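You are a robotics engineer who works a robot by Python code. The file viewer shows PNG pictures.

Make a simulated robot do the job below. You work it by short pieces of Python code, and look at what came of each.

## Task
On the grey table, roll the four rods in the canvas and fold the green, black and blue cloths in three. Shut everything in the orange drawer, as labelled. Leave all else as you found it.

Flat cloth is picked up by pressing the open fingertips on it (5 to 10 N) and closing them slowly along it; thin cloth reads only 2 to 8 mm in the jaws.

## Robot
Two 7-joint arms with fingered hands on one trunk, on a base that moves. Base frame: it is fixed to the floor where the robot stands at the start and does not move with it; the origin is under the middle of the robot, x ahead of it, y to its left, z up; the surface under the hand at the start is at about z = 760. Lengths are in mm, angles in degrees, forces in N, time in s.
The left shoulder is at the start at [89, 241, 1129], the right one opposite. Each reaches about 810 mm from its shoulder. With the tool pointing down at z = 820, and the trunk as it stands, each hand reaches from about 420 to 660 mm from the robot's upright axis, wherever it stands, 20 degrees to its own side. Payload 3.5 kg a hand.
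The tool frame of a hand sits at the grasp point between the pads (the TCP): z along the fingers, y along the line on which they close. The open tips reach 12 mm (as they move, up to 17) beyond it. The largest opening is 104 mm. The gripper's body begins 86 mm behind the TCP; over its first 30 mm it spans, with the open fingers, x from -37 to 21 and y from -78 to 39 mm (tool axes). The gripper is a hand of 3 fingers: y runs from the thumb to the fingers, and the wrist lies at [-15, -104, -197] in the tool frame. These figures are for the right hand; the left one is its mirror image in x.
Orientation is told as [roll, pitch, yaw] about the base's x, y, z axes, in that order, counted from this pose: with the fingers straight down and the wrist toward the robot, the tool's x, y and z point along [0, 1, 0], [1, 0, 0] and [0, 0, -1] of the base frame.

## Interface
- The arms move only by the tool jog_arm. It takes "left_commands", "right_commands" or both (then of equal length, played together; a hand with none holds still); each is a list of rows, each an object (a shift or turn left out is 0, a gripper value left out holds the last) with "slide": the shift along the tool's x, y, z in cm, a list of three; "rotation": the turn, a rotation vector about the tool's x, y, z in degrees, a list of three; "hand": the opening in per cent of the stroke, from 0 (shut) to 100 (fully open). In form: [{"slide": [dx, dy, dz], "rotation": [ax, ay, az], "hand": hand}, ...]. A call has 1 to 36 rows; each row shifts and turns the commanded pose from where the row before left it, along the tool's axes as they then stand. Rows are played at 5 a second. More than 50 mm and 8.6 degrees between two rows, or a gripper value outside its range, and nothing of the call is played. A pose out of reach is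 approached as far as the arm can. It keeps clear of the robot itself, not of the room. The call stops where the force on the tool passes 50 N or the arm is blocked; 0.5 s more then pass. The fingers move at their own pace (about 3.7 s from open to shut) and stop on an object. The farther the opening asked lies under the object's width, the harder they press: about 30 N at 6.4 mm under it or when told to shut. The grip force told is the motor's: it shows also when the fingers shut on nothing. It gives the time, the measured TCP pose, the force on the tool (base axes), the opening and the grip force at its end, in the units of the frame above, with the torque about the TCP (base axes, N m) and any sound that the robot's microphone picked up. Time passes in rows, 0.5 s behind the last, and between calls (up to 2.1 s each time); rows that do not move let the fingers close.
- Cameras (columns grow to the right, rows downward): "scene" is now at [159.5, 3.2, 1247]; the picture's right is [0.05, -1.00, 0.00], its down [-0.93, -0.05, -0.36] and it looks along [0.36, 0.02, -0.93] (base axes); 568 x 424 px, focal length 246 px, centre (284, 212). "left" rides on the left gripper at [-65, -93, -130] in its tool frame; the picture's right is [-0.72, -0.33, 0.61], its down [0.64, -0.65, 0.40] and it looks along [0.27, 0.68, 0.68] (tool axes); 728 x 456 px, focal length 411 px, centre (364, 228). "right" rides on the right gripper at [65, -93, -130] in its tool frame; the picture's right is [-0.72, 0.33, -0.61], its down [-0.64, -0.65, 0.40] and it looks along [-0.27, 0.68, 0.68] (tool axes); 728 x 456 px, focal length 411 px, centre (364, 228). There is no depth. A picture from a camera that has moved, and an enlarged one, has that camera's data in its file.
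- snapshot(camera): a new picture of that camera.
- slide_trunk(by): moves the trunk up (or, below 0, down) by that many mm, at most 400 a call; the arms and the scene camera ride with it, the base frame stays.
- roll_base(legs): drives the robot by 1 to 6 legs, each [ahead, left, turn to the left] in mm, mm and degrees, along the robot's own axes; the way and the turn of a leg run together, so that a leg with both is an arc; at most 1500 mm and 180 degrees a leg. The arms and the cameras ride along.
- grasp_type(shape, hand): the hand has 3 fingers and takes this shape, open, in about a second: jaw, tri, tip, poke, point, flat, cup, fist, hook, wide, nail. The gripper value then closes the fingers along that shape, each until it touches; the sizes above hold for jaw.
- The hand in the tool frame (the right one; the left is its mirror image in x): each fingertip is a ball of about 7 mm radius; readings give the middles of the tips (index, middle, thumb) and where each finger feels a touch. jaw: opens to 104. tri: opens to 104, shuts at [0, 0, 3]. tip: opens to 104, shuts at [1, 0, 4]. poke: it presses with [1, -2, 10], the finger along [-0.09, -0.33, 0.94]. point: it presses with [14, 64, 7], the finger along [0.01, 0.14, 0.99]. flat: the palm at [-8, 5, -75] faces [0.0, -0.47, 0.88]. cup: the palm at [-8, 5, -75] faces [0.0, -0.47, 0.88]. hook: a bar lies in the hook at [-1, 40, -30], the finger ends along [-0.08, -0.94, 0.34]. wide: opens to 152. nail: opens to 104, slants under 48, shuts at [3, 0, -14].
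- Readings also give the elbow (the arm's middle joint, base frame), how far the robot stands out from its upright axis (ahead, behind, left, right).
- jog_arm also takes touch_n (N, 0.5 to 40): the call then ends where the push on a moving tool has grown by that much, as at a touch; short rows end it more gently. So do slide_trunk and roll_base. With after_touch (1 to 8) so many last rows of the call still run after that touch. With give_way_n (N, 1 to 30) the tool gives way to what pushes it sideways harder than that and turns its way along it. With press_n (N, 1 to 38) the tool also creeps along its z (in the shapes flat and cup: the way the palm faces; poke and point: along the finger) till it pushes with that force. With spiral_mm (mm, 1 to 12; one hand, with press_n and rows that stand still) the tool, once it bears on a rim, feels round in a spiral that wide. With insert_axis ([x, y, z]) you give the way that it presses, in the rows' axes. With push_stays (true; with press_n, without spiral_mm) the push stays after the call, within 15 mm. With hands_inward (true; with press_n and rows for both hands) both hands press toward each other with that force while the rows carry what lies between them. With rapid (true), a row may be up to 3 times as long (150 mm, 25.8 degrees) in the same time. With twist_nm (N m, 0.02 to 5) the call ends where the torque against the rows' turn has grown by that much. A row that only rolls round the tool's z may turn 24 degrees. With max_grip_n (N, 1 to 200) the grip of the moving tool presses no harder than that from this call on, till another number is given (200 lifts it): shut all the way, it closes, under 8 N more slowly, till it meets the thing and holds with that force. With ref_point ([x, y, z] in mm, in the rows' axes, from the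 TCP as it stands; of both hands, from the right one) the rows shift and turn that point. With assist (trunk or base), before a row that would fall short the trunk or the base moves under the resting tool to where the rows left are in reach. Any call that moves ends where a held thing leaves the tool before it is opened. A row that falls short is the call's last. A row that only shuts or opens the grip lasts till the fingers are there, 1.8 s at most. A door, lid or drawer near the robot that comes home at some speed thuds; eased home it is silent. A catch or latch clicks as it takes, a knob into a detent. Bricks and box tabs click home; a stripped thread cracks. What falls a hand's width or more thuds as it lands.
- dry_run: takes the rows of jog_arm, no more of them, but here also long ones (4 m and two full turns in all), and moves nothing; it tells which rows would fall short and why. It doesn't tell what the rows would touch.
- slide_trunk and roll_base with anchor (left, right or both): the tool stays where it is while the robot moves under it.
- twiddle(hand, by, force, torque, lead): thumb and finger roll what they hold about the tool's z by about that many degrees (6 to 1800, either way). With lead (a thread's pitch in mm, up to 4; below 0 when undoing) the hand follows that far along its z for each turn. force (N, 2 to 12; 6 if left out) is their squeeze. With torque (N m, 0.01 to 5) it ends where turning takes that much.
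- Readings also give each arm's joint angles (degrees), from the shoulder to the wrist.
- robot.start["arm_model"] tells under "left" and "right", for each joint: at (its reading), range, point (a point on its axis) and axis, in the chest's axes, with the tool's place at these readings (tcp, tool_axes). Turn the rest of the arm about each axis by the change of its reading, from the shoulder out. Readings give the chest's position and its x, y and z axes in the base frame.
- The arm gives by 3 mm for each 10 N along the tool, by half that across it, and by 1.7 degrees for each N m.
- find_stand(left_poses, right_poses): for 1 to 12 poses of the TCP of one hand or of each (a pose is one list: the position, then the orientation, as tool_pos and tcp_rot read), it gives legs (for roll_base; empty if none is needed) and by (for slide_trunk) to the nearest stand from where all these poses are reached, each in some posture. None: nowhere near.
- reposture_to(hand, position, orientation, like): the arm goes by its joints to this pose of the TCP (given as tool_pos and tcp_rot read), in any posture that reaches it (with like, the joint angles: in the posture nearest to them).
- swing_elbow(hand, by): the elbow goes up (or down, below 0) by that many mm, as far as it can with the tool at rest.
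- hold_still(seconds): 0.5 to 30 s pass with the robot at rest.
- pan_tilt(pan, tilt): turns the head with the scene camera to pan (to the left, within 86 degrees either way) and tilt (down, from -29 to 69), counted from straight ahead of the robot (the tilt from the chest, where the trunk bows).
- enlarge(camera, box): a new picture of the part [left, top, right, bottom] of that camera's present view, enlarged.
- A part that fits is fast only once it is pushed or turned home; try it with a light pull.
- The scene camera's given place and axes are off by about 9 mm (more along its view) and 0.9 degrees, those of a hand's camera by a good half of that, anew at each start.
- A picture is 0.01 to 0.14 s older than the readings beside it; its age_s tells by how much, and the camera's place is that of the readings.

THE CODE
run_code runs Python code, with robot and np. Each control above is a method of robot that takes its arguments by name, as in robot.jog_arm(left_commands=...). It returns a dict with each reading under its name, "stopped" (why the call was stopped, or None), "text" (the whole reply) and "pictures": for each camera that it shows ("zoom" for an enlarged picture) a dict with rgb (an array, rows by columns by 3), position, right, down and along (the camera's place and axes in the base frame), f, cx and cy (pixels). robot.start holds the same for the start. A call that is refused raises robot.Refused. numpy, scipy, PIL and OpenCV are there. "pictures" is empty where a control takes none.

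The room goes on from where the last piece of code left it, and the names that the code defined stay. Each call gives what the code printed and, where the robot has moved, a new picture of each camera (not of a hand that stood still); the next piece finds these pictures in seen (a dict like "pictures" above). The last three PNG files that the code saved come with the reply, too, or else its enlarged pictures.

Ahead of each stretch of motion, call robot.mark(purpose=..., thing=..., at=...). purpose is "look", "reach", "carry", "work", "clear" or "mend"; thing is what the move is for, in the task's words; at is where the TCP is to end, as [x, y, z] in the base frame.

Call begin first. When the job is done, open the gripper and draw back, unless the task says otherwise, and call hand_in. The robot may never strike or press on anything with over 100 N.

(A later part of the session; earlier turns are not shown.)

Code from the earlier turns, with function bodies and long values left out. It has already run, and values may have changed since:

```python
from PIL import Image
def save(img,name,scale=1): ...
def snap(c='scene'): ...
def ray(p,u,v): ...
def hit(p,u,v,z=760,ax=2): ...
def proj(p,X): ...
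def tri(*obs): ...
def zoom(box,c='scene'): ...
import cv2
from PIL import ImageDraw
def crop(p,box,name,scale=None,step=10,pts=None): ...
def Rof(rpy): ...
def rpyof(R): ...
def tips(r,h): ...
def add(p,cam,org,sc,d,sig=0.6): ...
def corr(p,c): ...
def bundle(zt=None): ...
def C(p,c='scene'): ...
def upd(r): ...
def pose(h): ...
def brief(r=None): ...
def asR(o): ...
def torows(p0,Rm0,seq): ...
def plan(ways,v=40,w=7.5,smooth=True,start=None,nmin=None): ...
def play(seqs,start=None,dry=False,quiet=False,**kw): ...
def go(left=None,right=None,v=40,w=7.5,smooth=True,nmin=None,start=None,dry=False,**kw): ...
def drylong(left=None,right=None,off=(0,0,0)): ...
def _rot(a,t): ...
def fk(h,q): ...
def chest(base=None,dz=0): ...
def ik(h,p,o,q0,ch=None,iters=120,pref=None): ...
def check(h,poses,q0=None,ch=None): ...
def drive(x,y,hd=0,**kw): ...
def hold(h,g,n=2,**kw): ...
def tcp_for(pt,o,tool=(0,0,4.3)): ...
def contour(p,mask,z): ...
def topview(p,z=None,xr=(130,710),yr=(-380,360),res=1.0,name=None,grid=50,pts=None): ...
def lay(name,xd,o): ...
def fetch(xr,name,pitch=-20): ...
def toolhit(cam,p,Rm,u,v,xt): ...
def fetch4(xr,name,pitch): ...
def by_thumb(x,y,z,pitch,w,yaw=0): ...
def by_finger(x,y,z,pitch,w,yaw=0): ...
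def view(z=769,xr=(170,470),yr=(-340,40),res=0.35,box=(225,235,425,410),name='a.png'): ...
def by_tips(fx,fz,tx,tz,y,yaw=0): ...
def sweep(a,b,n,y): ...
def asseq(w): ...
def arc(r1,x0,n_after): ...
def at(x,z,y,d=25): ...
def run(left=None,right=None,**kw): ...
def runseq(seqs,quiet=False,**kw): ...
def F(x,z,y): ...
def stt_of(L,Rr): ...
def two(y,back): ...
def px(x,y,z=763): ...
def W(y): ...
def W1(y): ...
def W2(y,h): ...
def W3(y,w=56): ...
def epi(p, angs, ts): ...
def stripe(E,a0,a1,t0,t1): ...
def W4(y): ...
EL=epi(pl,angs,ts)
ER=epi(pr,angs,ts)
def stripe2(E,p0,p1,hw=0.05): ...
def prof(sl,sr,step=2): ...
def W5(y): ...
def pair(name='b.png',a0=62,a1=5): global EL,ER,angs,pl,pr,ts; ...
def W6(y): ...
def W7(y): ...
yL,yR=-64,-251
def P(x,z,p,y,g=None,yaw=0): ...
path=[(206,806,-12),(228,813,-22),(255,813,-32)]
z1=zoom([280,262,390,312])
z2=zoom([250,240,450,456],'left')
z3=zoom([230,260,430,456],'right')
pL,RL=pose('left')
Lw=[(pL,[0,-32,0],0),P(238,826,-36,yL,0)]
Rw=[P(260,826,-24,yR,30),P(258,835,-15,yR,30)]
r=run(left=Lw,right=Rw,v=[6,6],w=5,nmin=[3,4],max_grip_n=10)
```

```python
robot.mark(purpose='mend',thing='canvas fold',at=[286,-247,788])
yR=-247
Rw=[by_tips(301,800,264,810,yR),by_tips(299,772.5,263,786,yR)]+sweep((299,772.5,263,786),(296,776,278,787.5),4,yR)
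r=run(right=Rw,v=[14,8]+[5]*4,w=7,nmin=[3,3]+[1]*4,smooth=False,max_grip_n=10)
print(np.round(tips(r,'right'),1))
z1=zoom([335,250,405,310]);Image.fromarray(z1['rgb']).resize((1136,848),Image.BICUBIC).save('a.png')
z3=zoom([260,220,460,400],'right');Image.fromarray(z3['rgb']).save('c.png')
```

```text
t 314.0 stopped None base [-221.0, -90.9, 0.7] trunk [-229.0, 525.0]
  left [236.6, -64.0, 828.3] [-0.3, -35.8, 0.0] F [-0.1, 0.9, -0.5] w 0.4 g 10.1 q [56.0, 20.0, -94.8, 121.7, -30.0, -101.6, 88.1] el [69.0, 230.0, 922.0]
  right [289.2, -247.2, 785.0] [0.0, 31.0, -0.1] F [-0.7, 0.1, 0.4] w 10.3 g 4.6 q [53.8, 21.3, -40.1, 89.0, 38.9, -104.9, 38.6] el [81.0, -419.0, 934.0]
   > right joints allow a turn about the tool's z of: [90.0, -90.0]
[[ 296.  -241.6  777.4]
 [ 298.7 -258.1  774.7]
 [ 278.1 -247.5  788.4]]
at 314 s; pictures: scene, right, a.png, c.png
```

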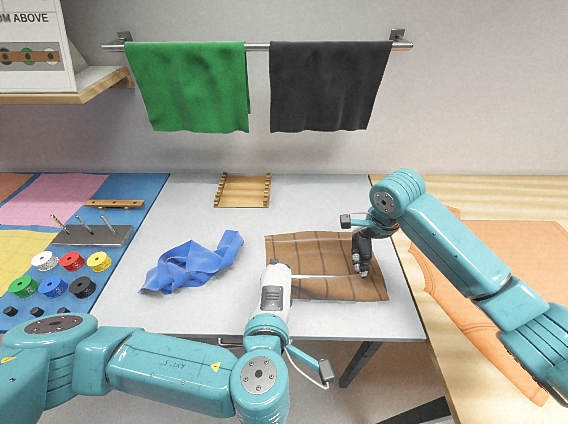

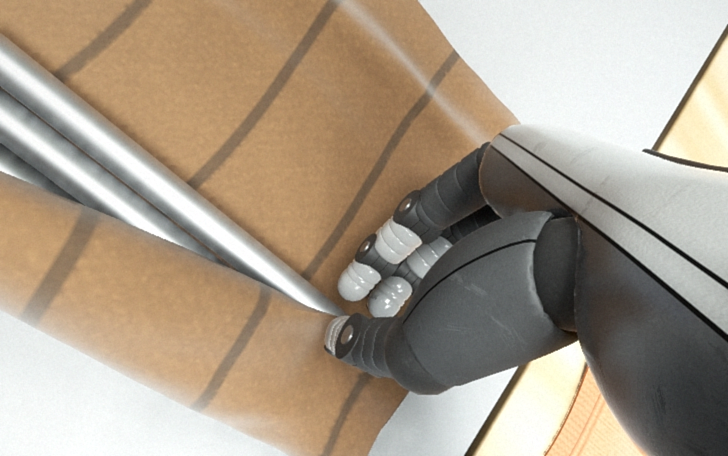

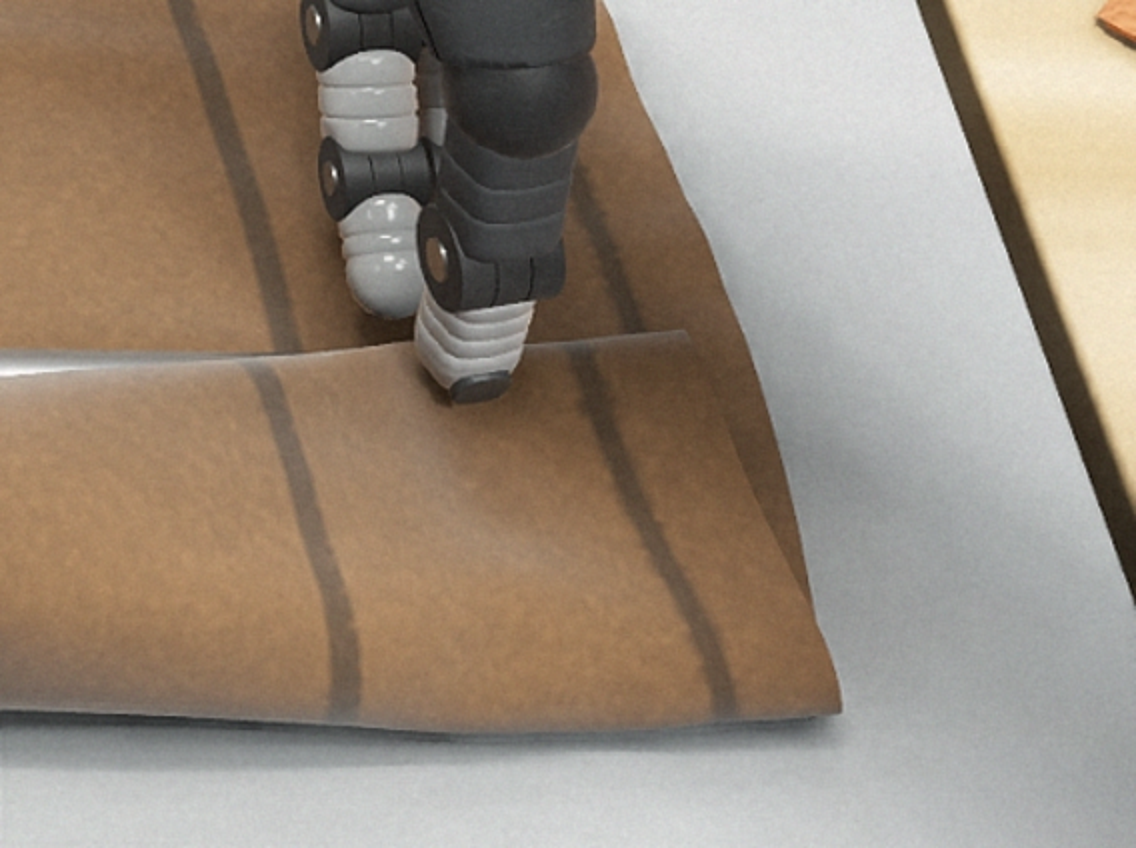

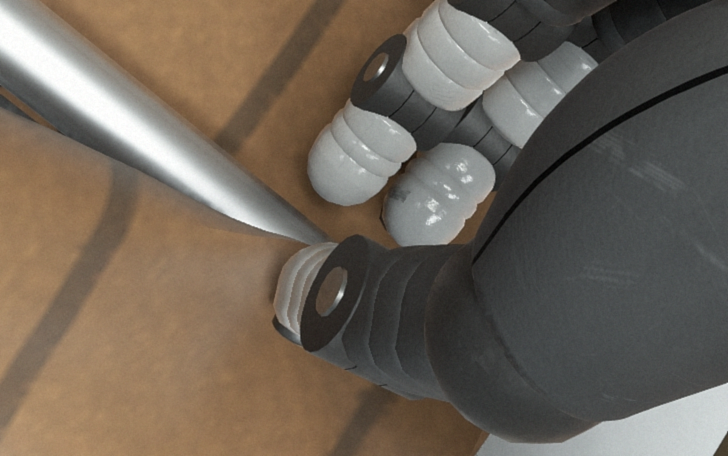

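```python
Rw=[by_tips(301,775,276,792,yR),by_tips(304,771,269,788,yR),by_tips(304,770.5,269,782.5,yR)]+sweep((304,770.5,269,782.5),(303,771,286,783),5,yR)
r=run(right=Rw,v=[6,5,3]+[5]*5,w=7,nmin=[2,2,2]+[1]*5,smooth=False,max_grip_n=10)
print(np.round(tips(r,'right'),1))
z1=zoom([335,250,405,310]);Image.fromarray(z1['rgb']).resize((1136,848),Image.BICUBIC).save('a.png')
z3=zoom([260,220,460,400],'right');Image.fromarray(z3['rgb']).save('c.png')
```

```text
t 316.7 stopped None base [-221.0, -90.9, 0.7] trunk [-229.0, 525.0]
  left [236.5, -64.1, 828.4] [-0.3, -35.8, 0.0] F [0.2, 1.0, -1.1] w 0.4 g 9.9 q [56.0, 19.9, -94.8, 121.6, -30.1, -101.6, 88.2] el [69.0, 230.0, 922.0]
  right [296.5, -247.5, 780.3] [-0.1, 33.9, -0.2] F [-0.4, -0.4, 0.2] w 12.0 g 6.8 q [56.2, 19.9, -41.2, 82.7, 40.5, -104.3, 36.7] el [91.0, -412.0, 942.0]
   > right joints allow a turn about the tool's z of: [80.0, -80.0]
[[ 304.5 -241.7  771.3]
 [ 303.8 -257.7  771.5]
 [ 285.8 -247.   785.1]]
at 317 s; pictures: scene, right, a.png, c.png
```

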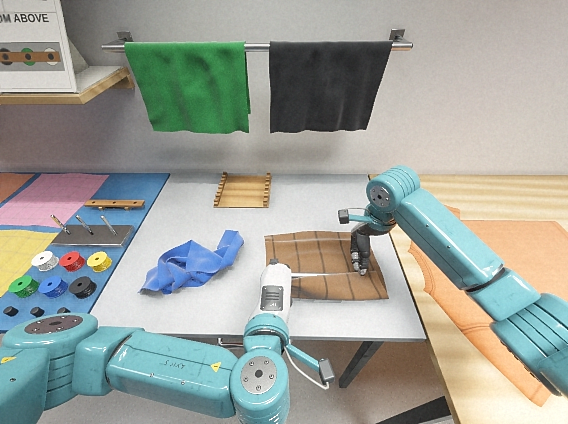

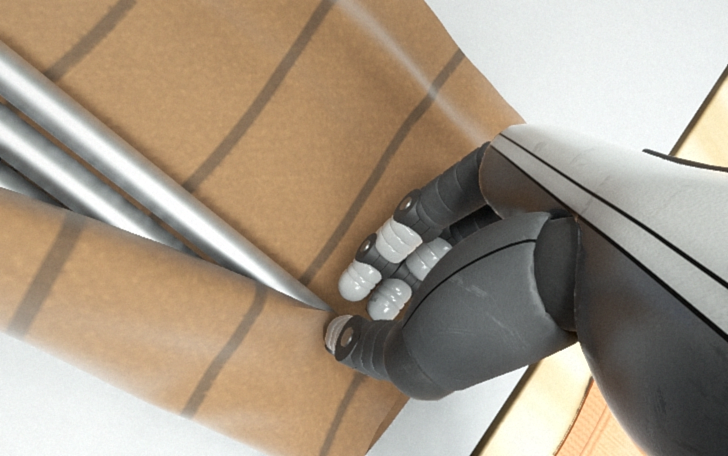

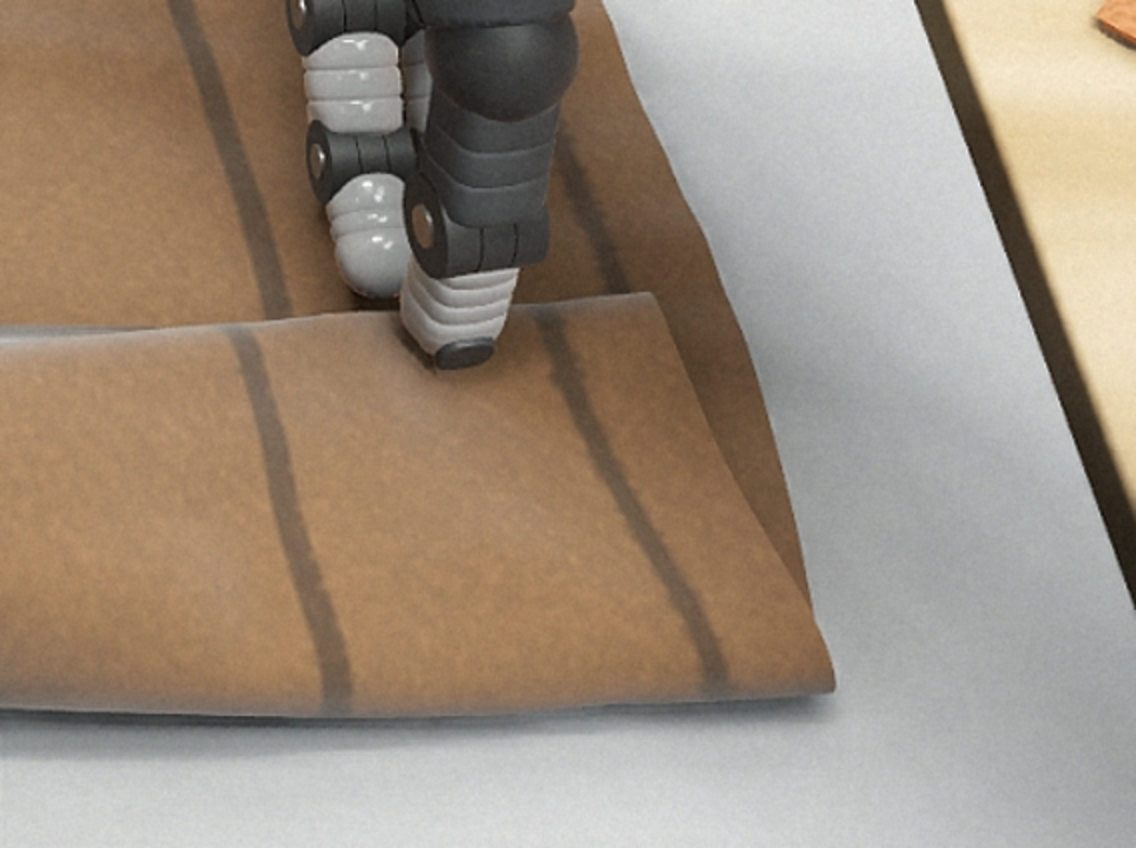

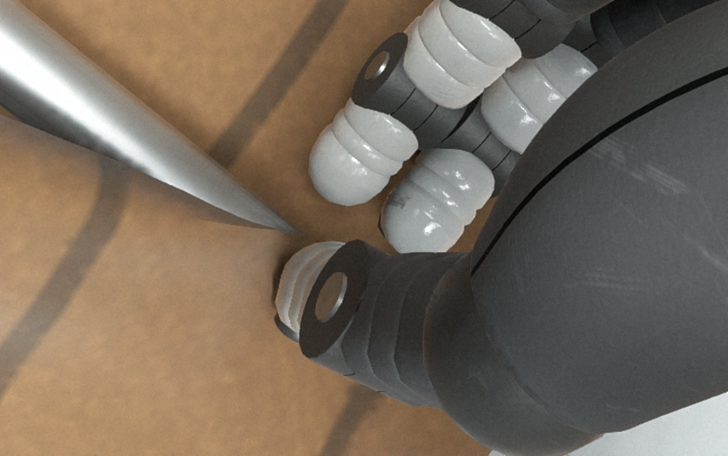

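```python
a=by_tips(298.6,777,286,785.3,yR);print(a)
Rw=[(a[0],a[1],0),(a[0]+[0,0,2],a[1],0),(a[0]+[-8,0,20],[0,22,0],0)]
r=run(right=Rw,v=[2,2,6],w=5,nmin=[4,3,3],smooth=False,max_grip_n=12)
print(np.round(tips(r,'right'),1))
z1=zoom([335,245,405,305]);Image.fromarray(z1['rgb']).resize((1136,848),Image.BICUBIC).save('a.png')
```

```text
(array([ 294.4, -247. ,  784. ]), [0, np.float64(31.095648455846614), 0], np.float64(0.08807476121456048))
t 319.4 stopped None base [-221.0, -90.9, 0.7] trunk [-229.0, 525.0]
  left [236.6, -63.9, 828.3] [-0.3, -35.7, 0.0] F [0.0, 0.9, -1.3] w 0.4 g 10.5 q [56.0, 20.0, -94.8, 121.6, -30.0, -101.5, 88.2] el [69.0, 230.0, 922.0]
  right [286.0, -247.1, 803.3] [0.0, 21.7, -0.1] F [0.5, -0.5, 0.0] w 0.0 g 6.5 q [50.9, 25.2, -40.3, 101.3, 35.3, -103.2, 43.1] el [67.0, -439.0, 930.0]
   > right joints allow a turn about the tool's z of: [120.0, -120.0]
[[ 289.  -241.5  796.1]
 [ 286.8 -258.4  798.4]
 [ 280.4 -246.1  803. ]]
at 319 s; pictures: scene, right, a.png
```

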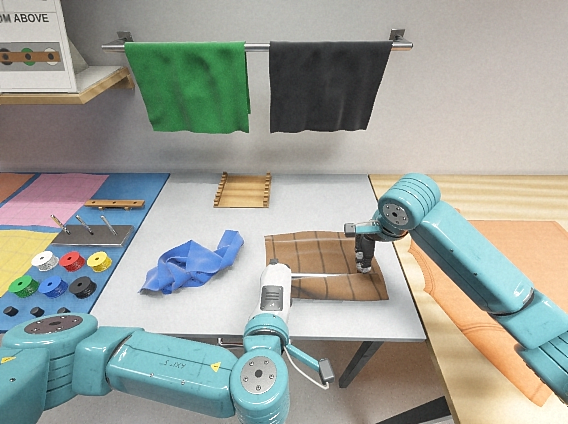

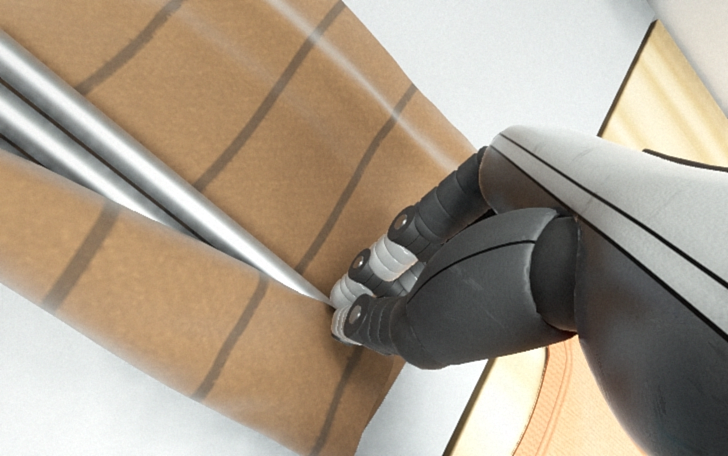

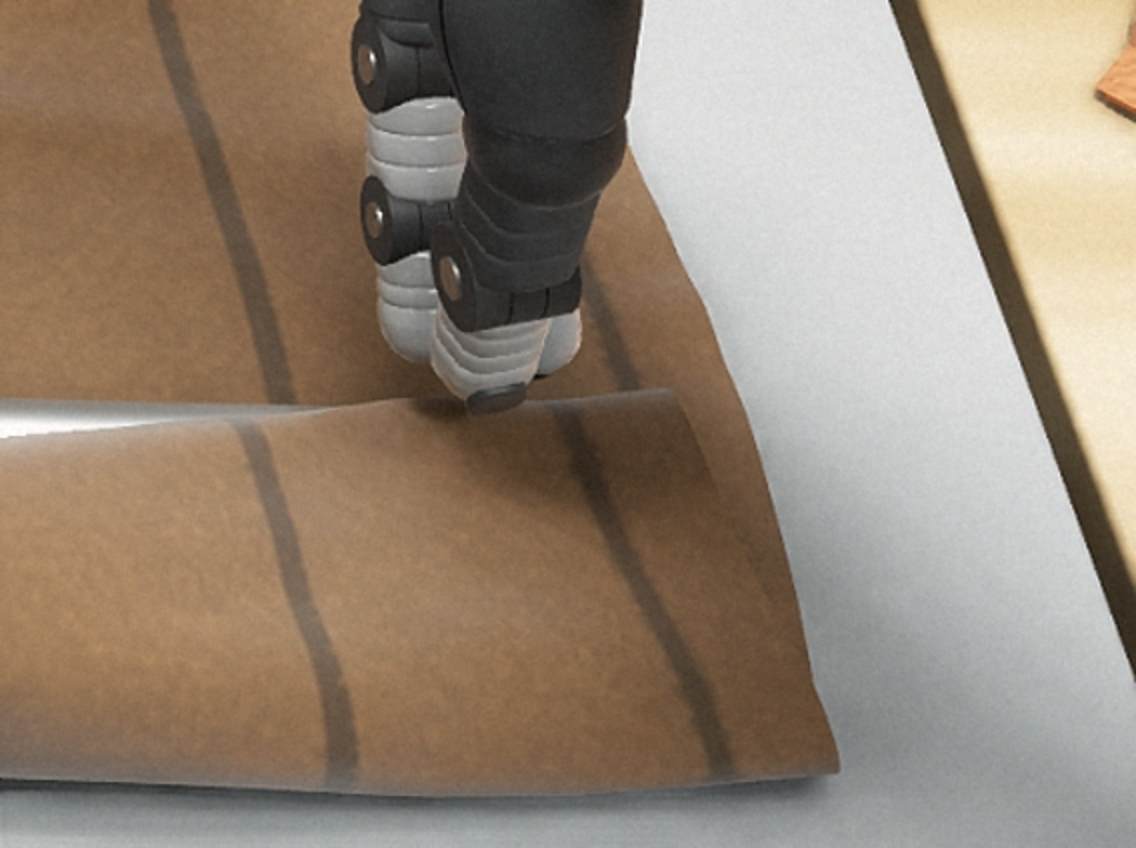

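```python
pl=C(snap('left'),'left');pr=C(snap('right'),'right');psc=C(zoom([280,250,390,320]))
# vertical-plane views: picture rays intersected with planes z=const for the top camera, x=const for the low camera
a=topview(pr,z=797,xr=(200,330),yr=(-310,-90),res=0.3,grid=10)
def frontview(p,x,yr,zr,res,grid=10):
    zs_=np.arange(zr[1],zr[0],-res)-res/2;ys=np.arange(yr[1],yr[0],-res)-res/2
    Y,Z=np.meshgrid(ys,zs_);D=np.stack([np.full_like(Y,x),Y,Z],-1)-p['position'];zz=D@p['along'];zz[zz<1]=1e-3
    u=p['cx']+p['f']*(D@p['right'])/zz-.5;v=p['cy']+p['f']*(D@p['down'])/zz-.5
    im=Image.fromarray(cv2.remap(np.asarray(p['rgb']).astype(np.uint8),u.astype(np.float32),v.astype(np.float32),cv2.INTER_CUBIC));d=ImageDraw.Draw(im)
    gz=range(int(np.ceil(zr[0]/grid))*grid,zr[1],grid);gy=range(int(np.ceil(yr[0]/grid))*grid,yr[1],grid)
    for z in gz:
        d.text((2,(zr[1]-z)/res-5),str(z),fill=(255,0,0))
        for y in gy:
            a,b=(yr[1]-y)/res,(zr[1]-z)/res;d.line([(a-2,b),(a+2,b)],fill=(255,0,0));d.line([(a,b-2),(a,b+2)],fill=(255,0,0))
    for y in gy: d.text(((yr[1]-y)/res-10,2),str(y),fill=(255,0,0))
    return im
b=frontview(pl,262,(-310,-90),(750,840),0.3)
Image.fromarray(np.vstack([np.array(a),np.array(b)])).save('a.png');print(pl['position'],pr['position'])
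topview(psc,z=797,xr=(200,330),yr=(-310,-90),res=0.3,grid=10,name='b.png')
```

```text
[  90.8 -126.5  885.3] [ 248.7 -181.4  956.8]
at 321 s; pictures: a.png, b.png
```

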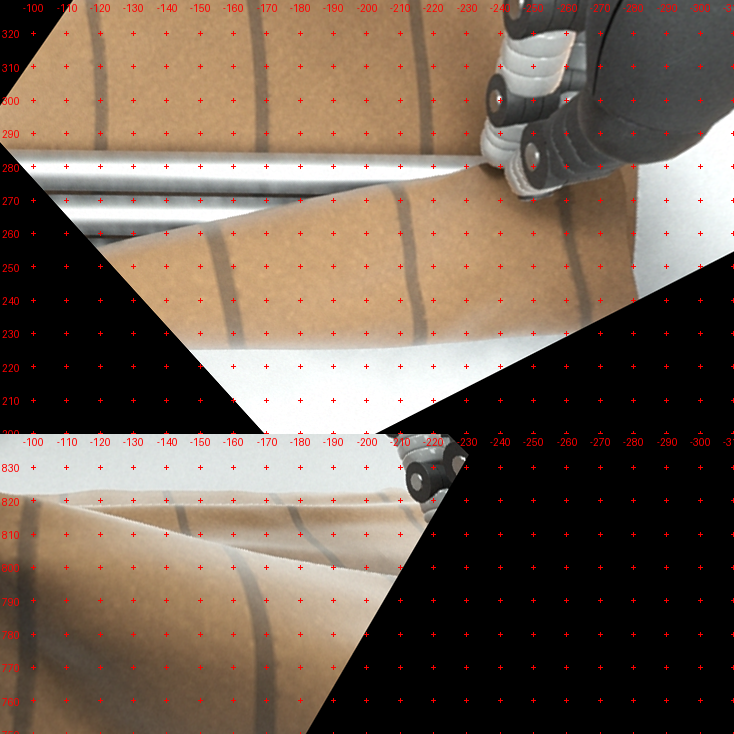

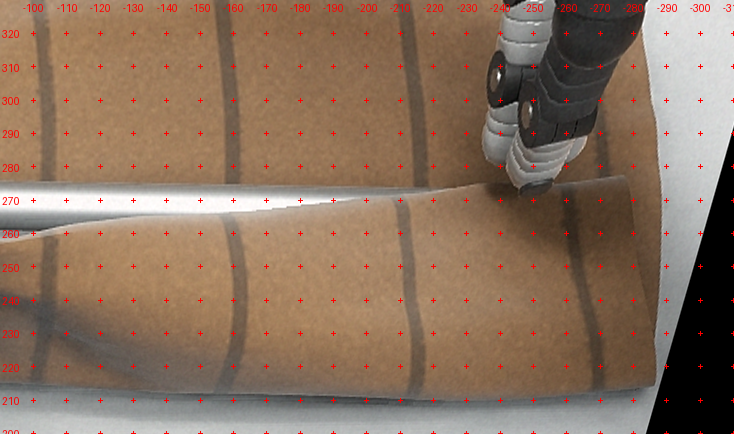

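```python
robot.mark(purpose='mend',thing='canvas fold',at=[259,-185,792])
yR=-185
Rw=[by_tips(294,806,251,819,-225),by_tips(290,800,246,813,yR),by_tips(287,786,243,800,yR)]+sweep((287,786,243,800),(268,787,249,792),5,yR)
a=by_tips(266,787,251.5,791,yR)
Rw+=[(a[0],a[1],0),(a[0],a[1],0)]
r=run(right=Rw,v=[10,16,7]+[5]*7,w=7,nmin=[3,3,2]+[1]*5+[1,2],smooth=False,max_grip_n=12)
print(np.round(tips(r,'right'),1))
z1=zoom([300,245,390,312]);Image.fromarray(z1['rgb']).resize((1136,848),Image.BICUBIC).save('a.png')
```

```text
t 325.2 stopped None base [-221.0, -90.9, 0.7] trunk [-229.0, 525.0]
  left [236.6, -63.9, 828.3] [-0.3, -35.8, 0.0] F [-0.3, 1.1, -1.2] w 0.4 g 10.2 q [56.0, 20.0, -94.8, 121.6, -30.1, -101.5, 88.2] el [69.0, 230.0, 922.0]
  right [259.9, -185.0, 792.9] [0.1, 13.2, -0.1] F [0.2, -0.1, 0.2] w 0.0 g 11.9 q [46.5, 20.6, -47.5, 110.4, 22.9, -102.2, 52.5] el [54.0, -413.0, 906.0]
   > left_mean force: [-0.27, 0.93, -1.17]
   > right_mean force: [0.29, -0.24, 0.27]
   > right joints allow a turn about the tool's z of: [130.0, -160.0]
[[ 263.  -178.8  788.1]
 [ 261.4 -196.3  788.2]
 [ 247.7 -185.1  791.6]]
at 325 s; pictures: scene, right, a.png
```

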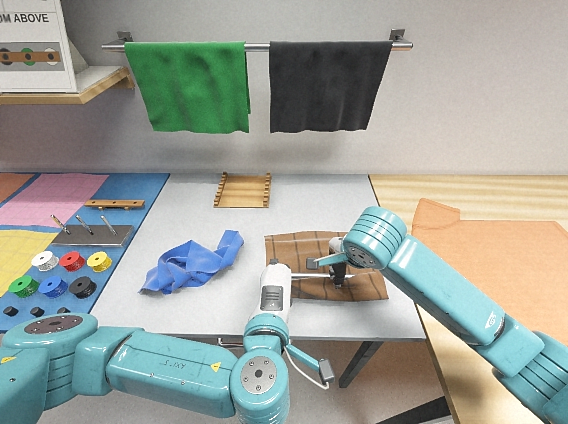

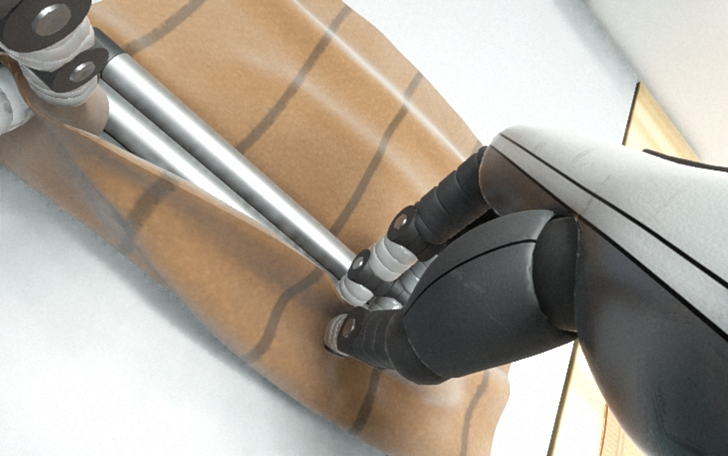

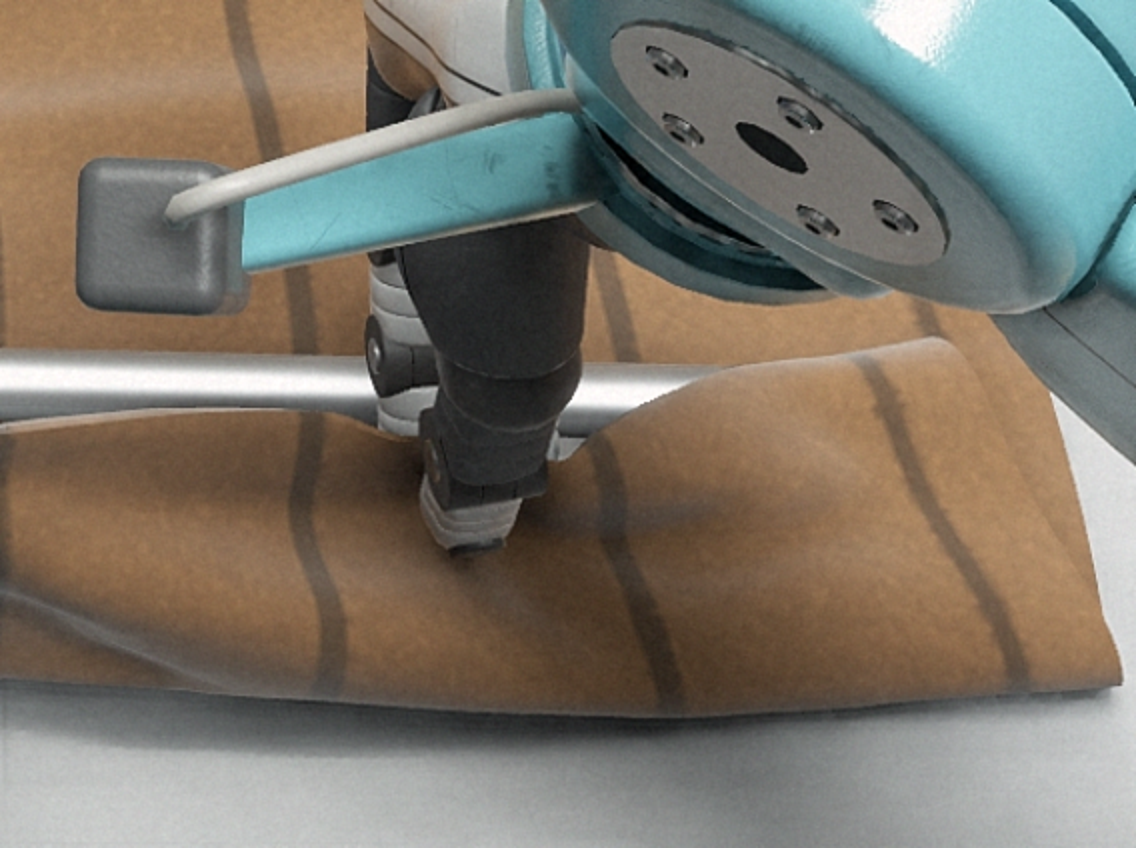

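```python
robot.mark(purpose='work',thing='canvas over the four rods',at=[248,-125,826])
r=run(left=[P(242,828,-36,yL),P(250,828,-36,yL)],right=[P(250,812,10,yR),P(252,823,6,yR)],v=6,w=5,max_grip_n=12)
for h in('left','right'): print(h,np.round(tips(r,h),1))
z1=zoom([265,235,395,315]);Image.fromarray(z1['rgb']).resize((1136,848),Image.BICUBIC).save('a.png')
z3=zoom([0,0,400,300],'right');Image.fromarray(z3['rgb']).save('c.png')
```

```text
t 326.9 stopped None base [-221.0, -90.9, 0.7] trunk [-229.0, 525.0]
  left [247.8, -64.0, 830.3] [-0.4, -35.8, 0.1] F [-0.4, 0.5, -1.1] w 0.0 g 12.4 q [57.6, 20.1, -94.3, 120.6, -28.2, -100.4, 88.7] el [75.0, 231.0, 927.0]
  right [252.1, -184.5, 826.2] [0.0, 5.9, -0.1] F [0.0, -0.3, -0.6] w 0.0 g 11.9 q [47.2, 22.7, -49.3, 120.0, 19.0, -105.2, 56.2] el [54.0, -423.0, 910.0]
   > left joints allow a turn about the tool's z of: [120.0, -60.0]
   > right joints allow a turn about the tool's z of: [20.0, -230.0]
left [[255.8 -69.9 831. ]
 [254.9 -53.2 831. ]
 [244.6 -63.2 823.7]]
right [[ 255.2 -177.7  822.2]
 [ 252.4 -195.6  821.6]
 [ 242.9 -184.4  824. ]]
at 328 s; pictures: scene, right, left, a.png, c.png
```

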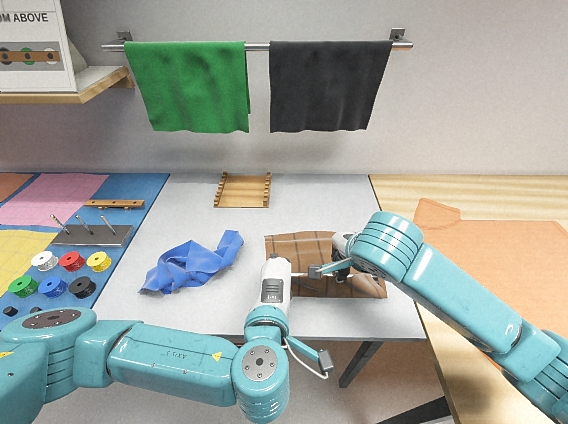

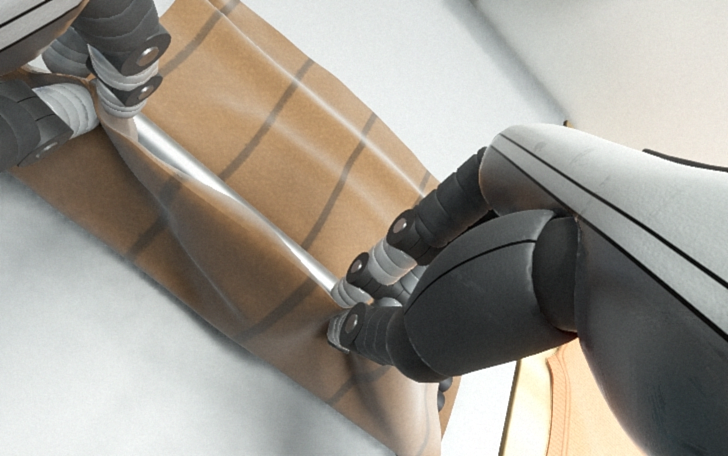

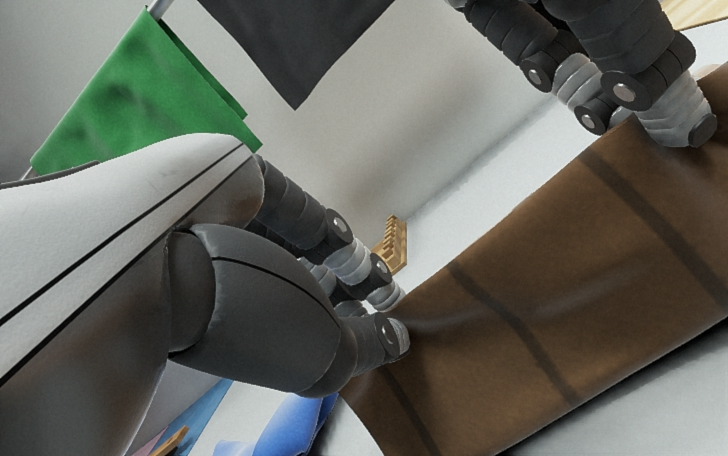

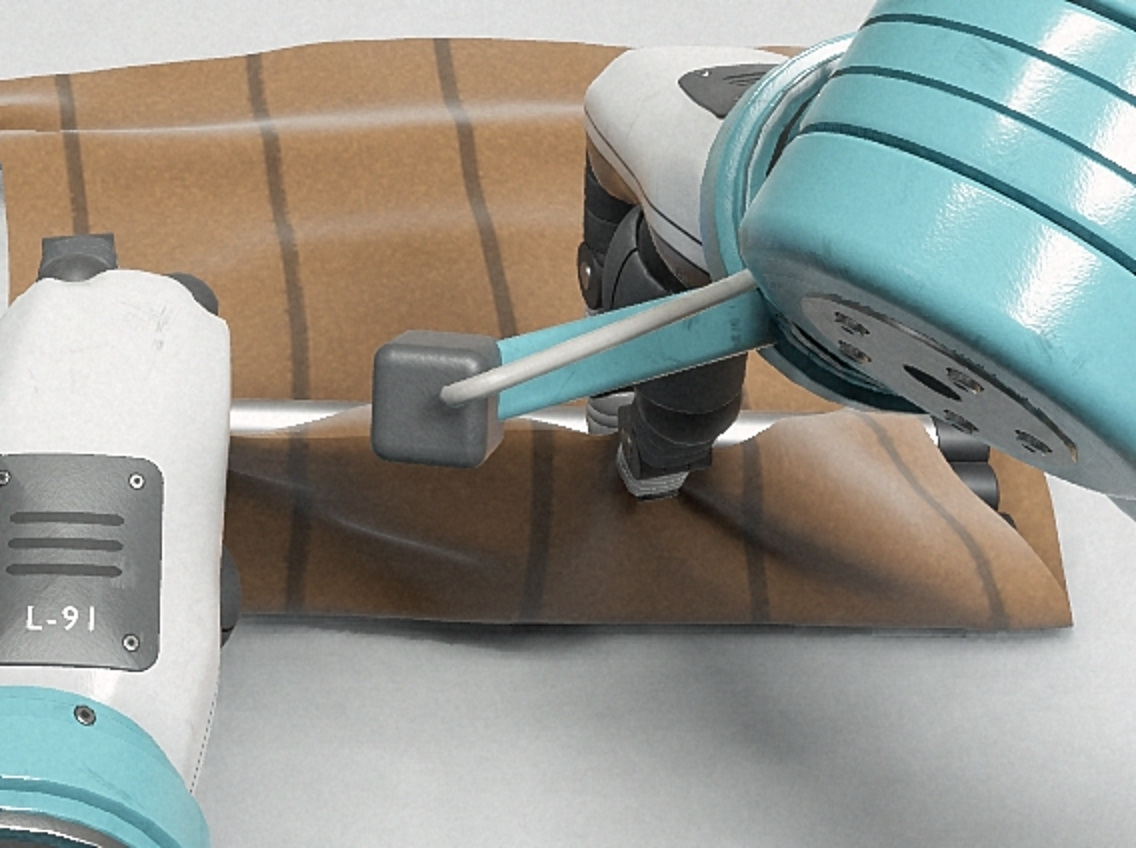

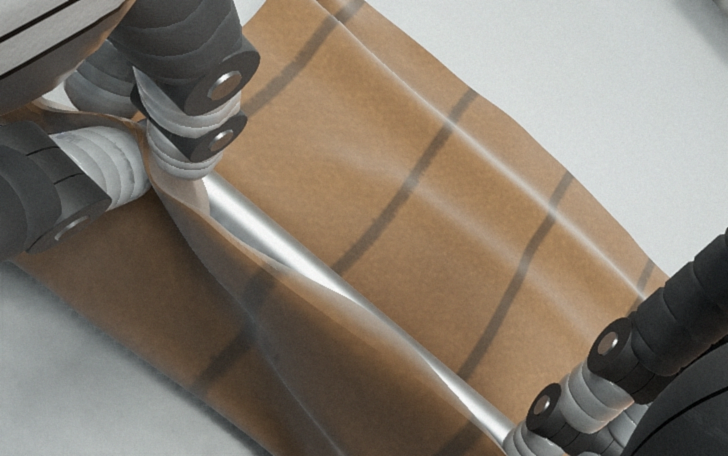

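```python
r=run(left=[P(246,849,-40,yL)],right=[P(246,846,-2,yR)],v=6,w=4,max_grip_n=12)
for h in('left','right'): print(h,np.round(tips(r,h),1))
z1=zoom([330,240,410,310]);Image.fromarray(z1['rgb']).resize((1136,848),Image.BICUBIC).save('a.png')
z3=zoom([300,256,560,456],'right');Image.fromarray(z3['rgb']).save('c.png')
```

```text
t 329.8 stopped None base [-221.0, -90.9, 0.7] trunk [-229.0, 525.0]
  left [244.4, -64.3, 851.7] [0.2, -40.3, 0.1] F [0.2, 1.2, -1.7] w 0.0 g 11.8 q [58.1, 19.3, -95.5, 122.4, -33.1, -103.5, 87.1] el [77.0, 227.0, 928.0]
  right [245.8, -184.9, 848.5] [0.1, -2.1, 0.4] F [0.4, -0.1, -0.7] w 0.0 g 11.6 q [46.3, 24.6, -51.3, 127.8, 12.4, -105.5, 58.0] el [49.0, -432.0, 909.0]
   > left joints allow a turn about the tool's z of: [130.0, -60.0]
   > right joints allow a turn about the tool's z of: [10.0, -250.0]
left [[252.4 -70.2 852.9]
 [251.3 -53.5 853.1]
 [241.7 -63.5 844.8]]
right [[ 249.4 -178.1  844.9]
 [ 246.8 -196.   844. ]
 [ 237.  -184.9  845.1]]
at 330 s; pictures: scene, right, left, a.png, c.png
```

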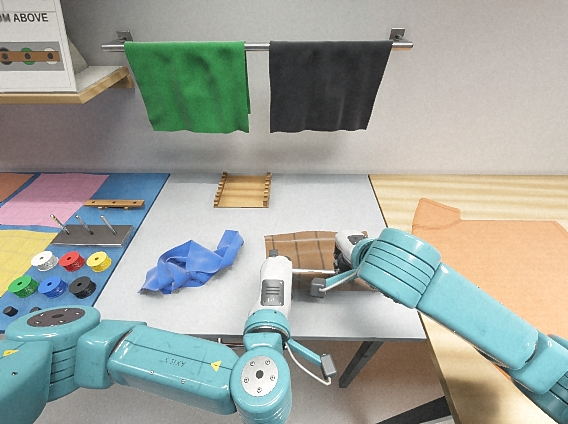

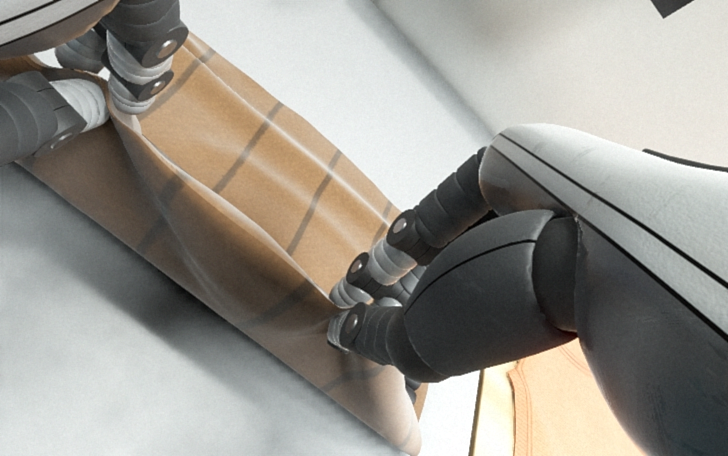

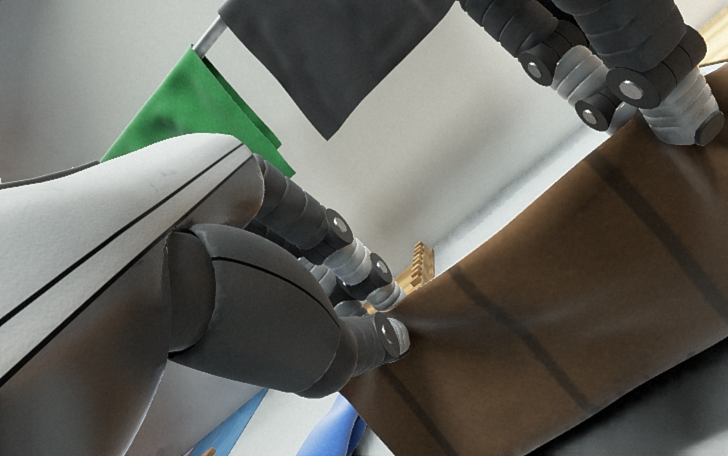

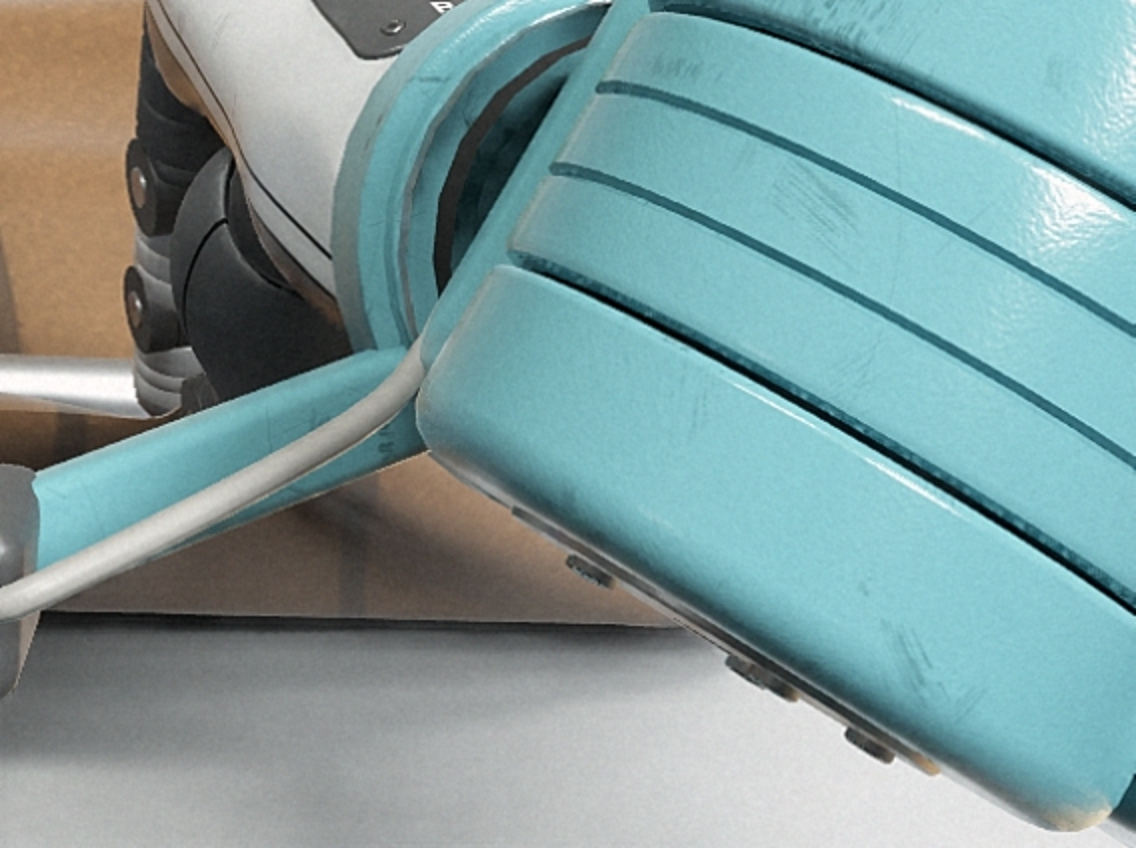

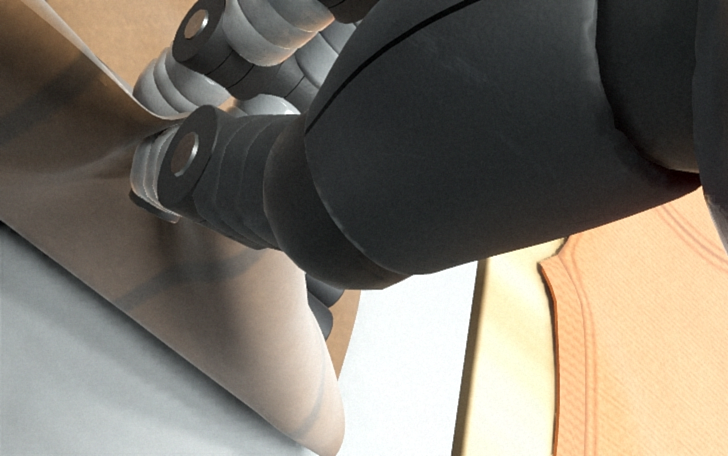

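```python
zs=view(z=768.5,xr=(150,460),box=(245,215,415,345))
pr=C(snap('right'),'right');topview(pr,z=768.5,xr=(200,460),yr=(-340,0),res=0.4,grid=20,name='b.png');print(pr['position'])
```

```text
[ 148.9 -120.4  974.1]
at 330 s; pictures: a.png, b.png
```

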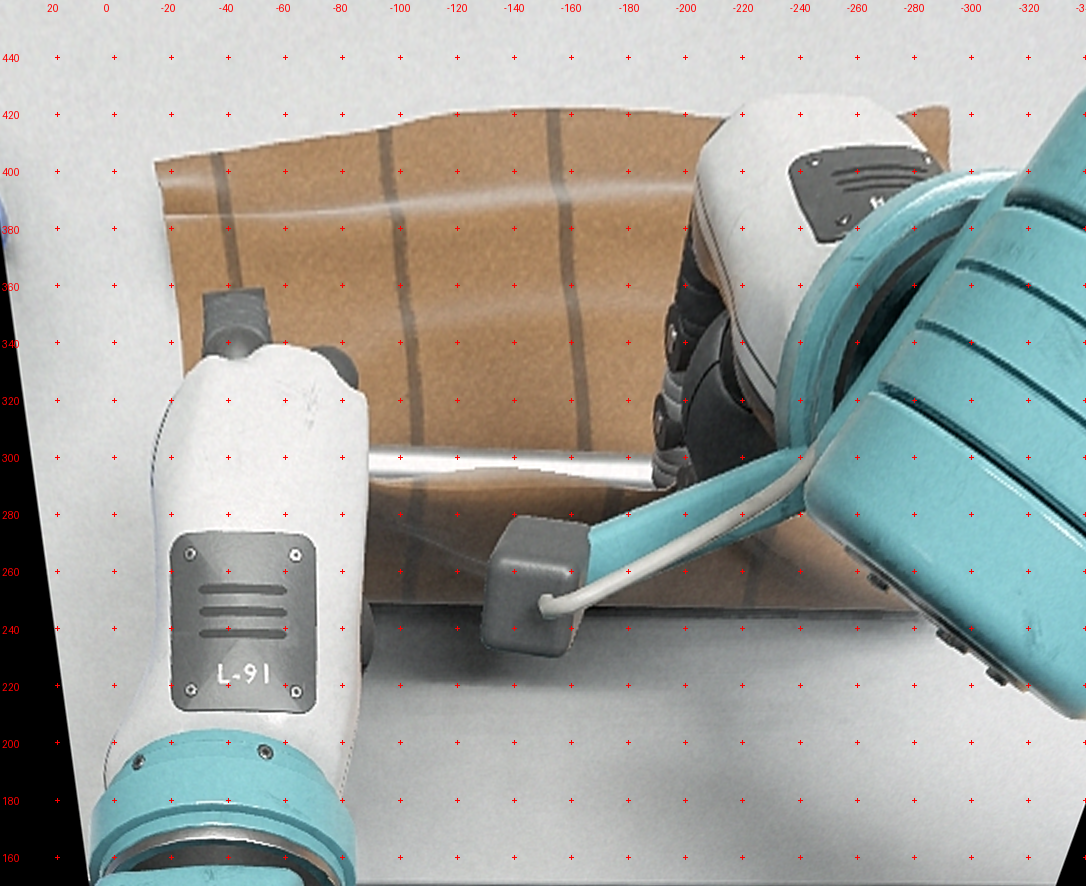

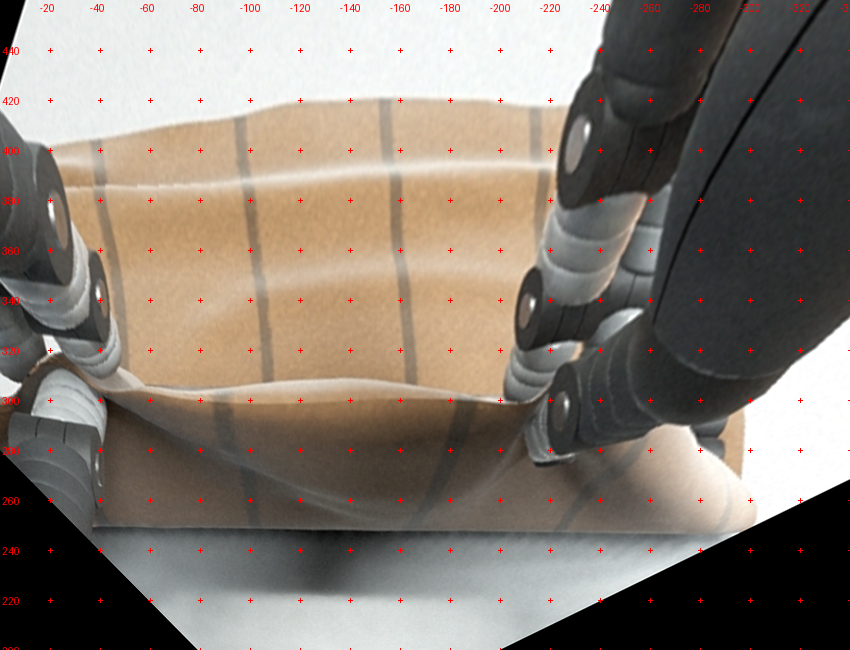

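```python
robot.mark(purpose='work',thing='canvas over the four rods',at=[276,-125,795])
path=[(263,844),(279,836),(289,821),(289,808),(277,794)]
r=run(left=[P(x,z+3,p,yL) for (x,z),p in zip(path,[-38,-35,-32,-32,-34])],right=[P(x,z,p,yR) for (x,z),p in zip(path,[0,2,3,3,0])],v=7,w=4,max_grip_n=12)
for h in('left','right'): print(h,np.round(tips(r,h),1))
zs=view(z=768.5,xr=(150,460),box=(245,215,415,345))
```

```text
t 333.0 stopped None base [-220.9, -90.9, 0.7] trunk [-229.0, 525.0]
  left [274.6, -63.7, 799.4] [0.3, -34.1, -0.1] F [-0.1, 0.3, -1.2] w 0.0 g 12.1 q [57.3, 19.9, -93.4, 112.5, -26.1, -93.3, 91.3] el [74.0, 230.0, 926.0]
  right [277.3, -185.2, 797.7] [-0.2, 0.0, 0.0] F [0.4, -0.4, 0.0] w 0.0 g 12.0 q [44.3, 23.8, -51.7, 115.9, 11.1, -94.9, 55.9] el [41.0, -428.0, 902.0]
   > left joints allow a turn about the tool's z of: [120.0, -50.0]
   > right joints allow a turn about the tool's z of: [30.0, -230.0]
left [[282.7 -69.6 799.8]
 [281.7 -52.9 800. ]
 [271.2 -62.9 792.9]]
right [[ 280.8 -178.4  794. ]
 [ 278.1 -196.3  793.2]
 [ 268.4 -185.1  794.6]]
at 333 s; pictures: scene, right, left, a.png
```

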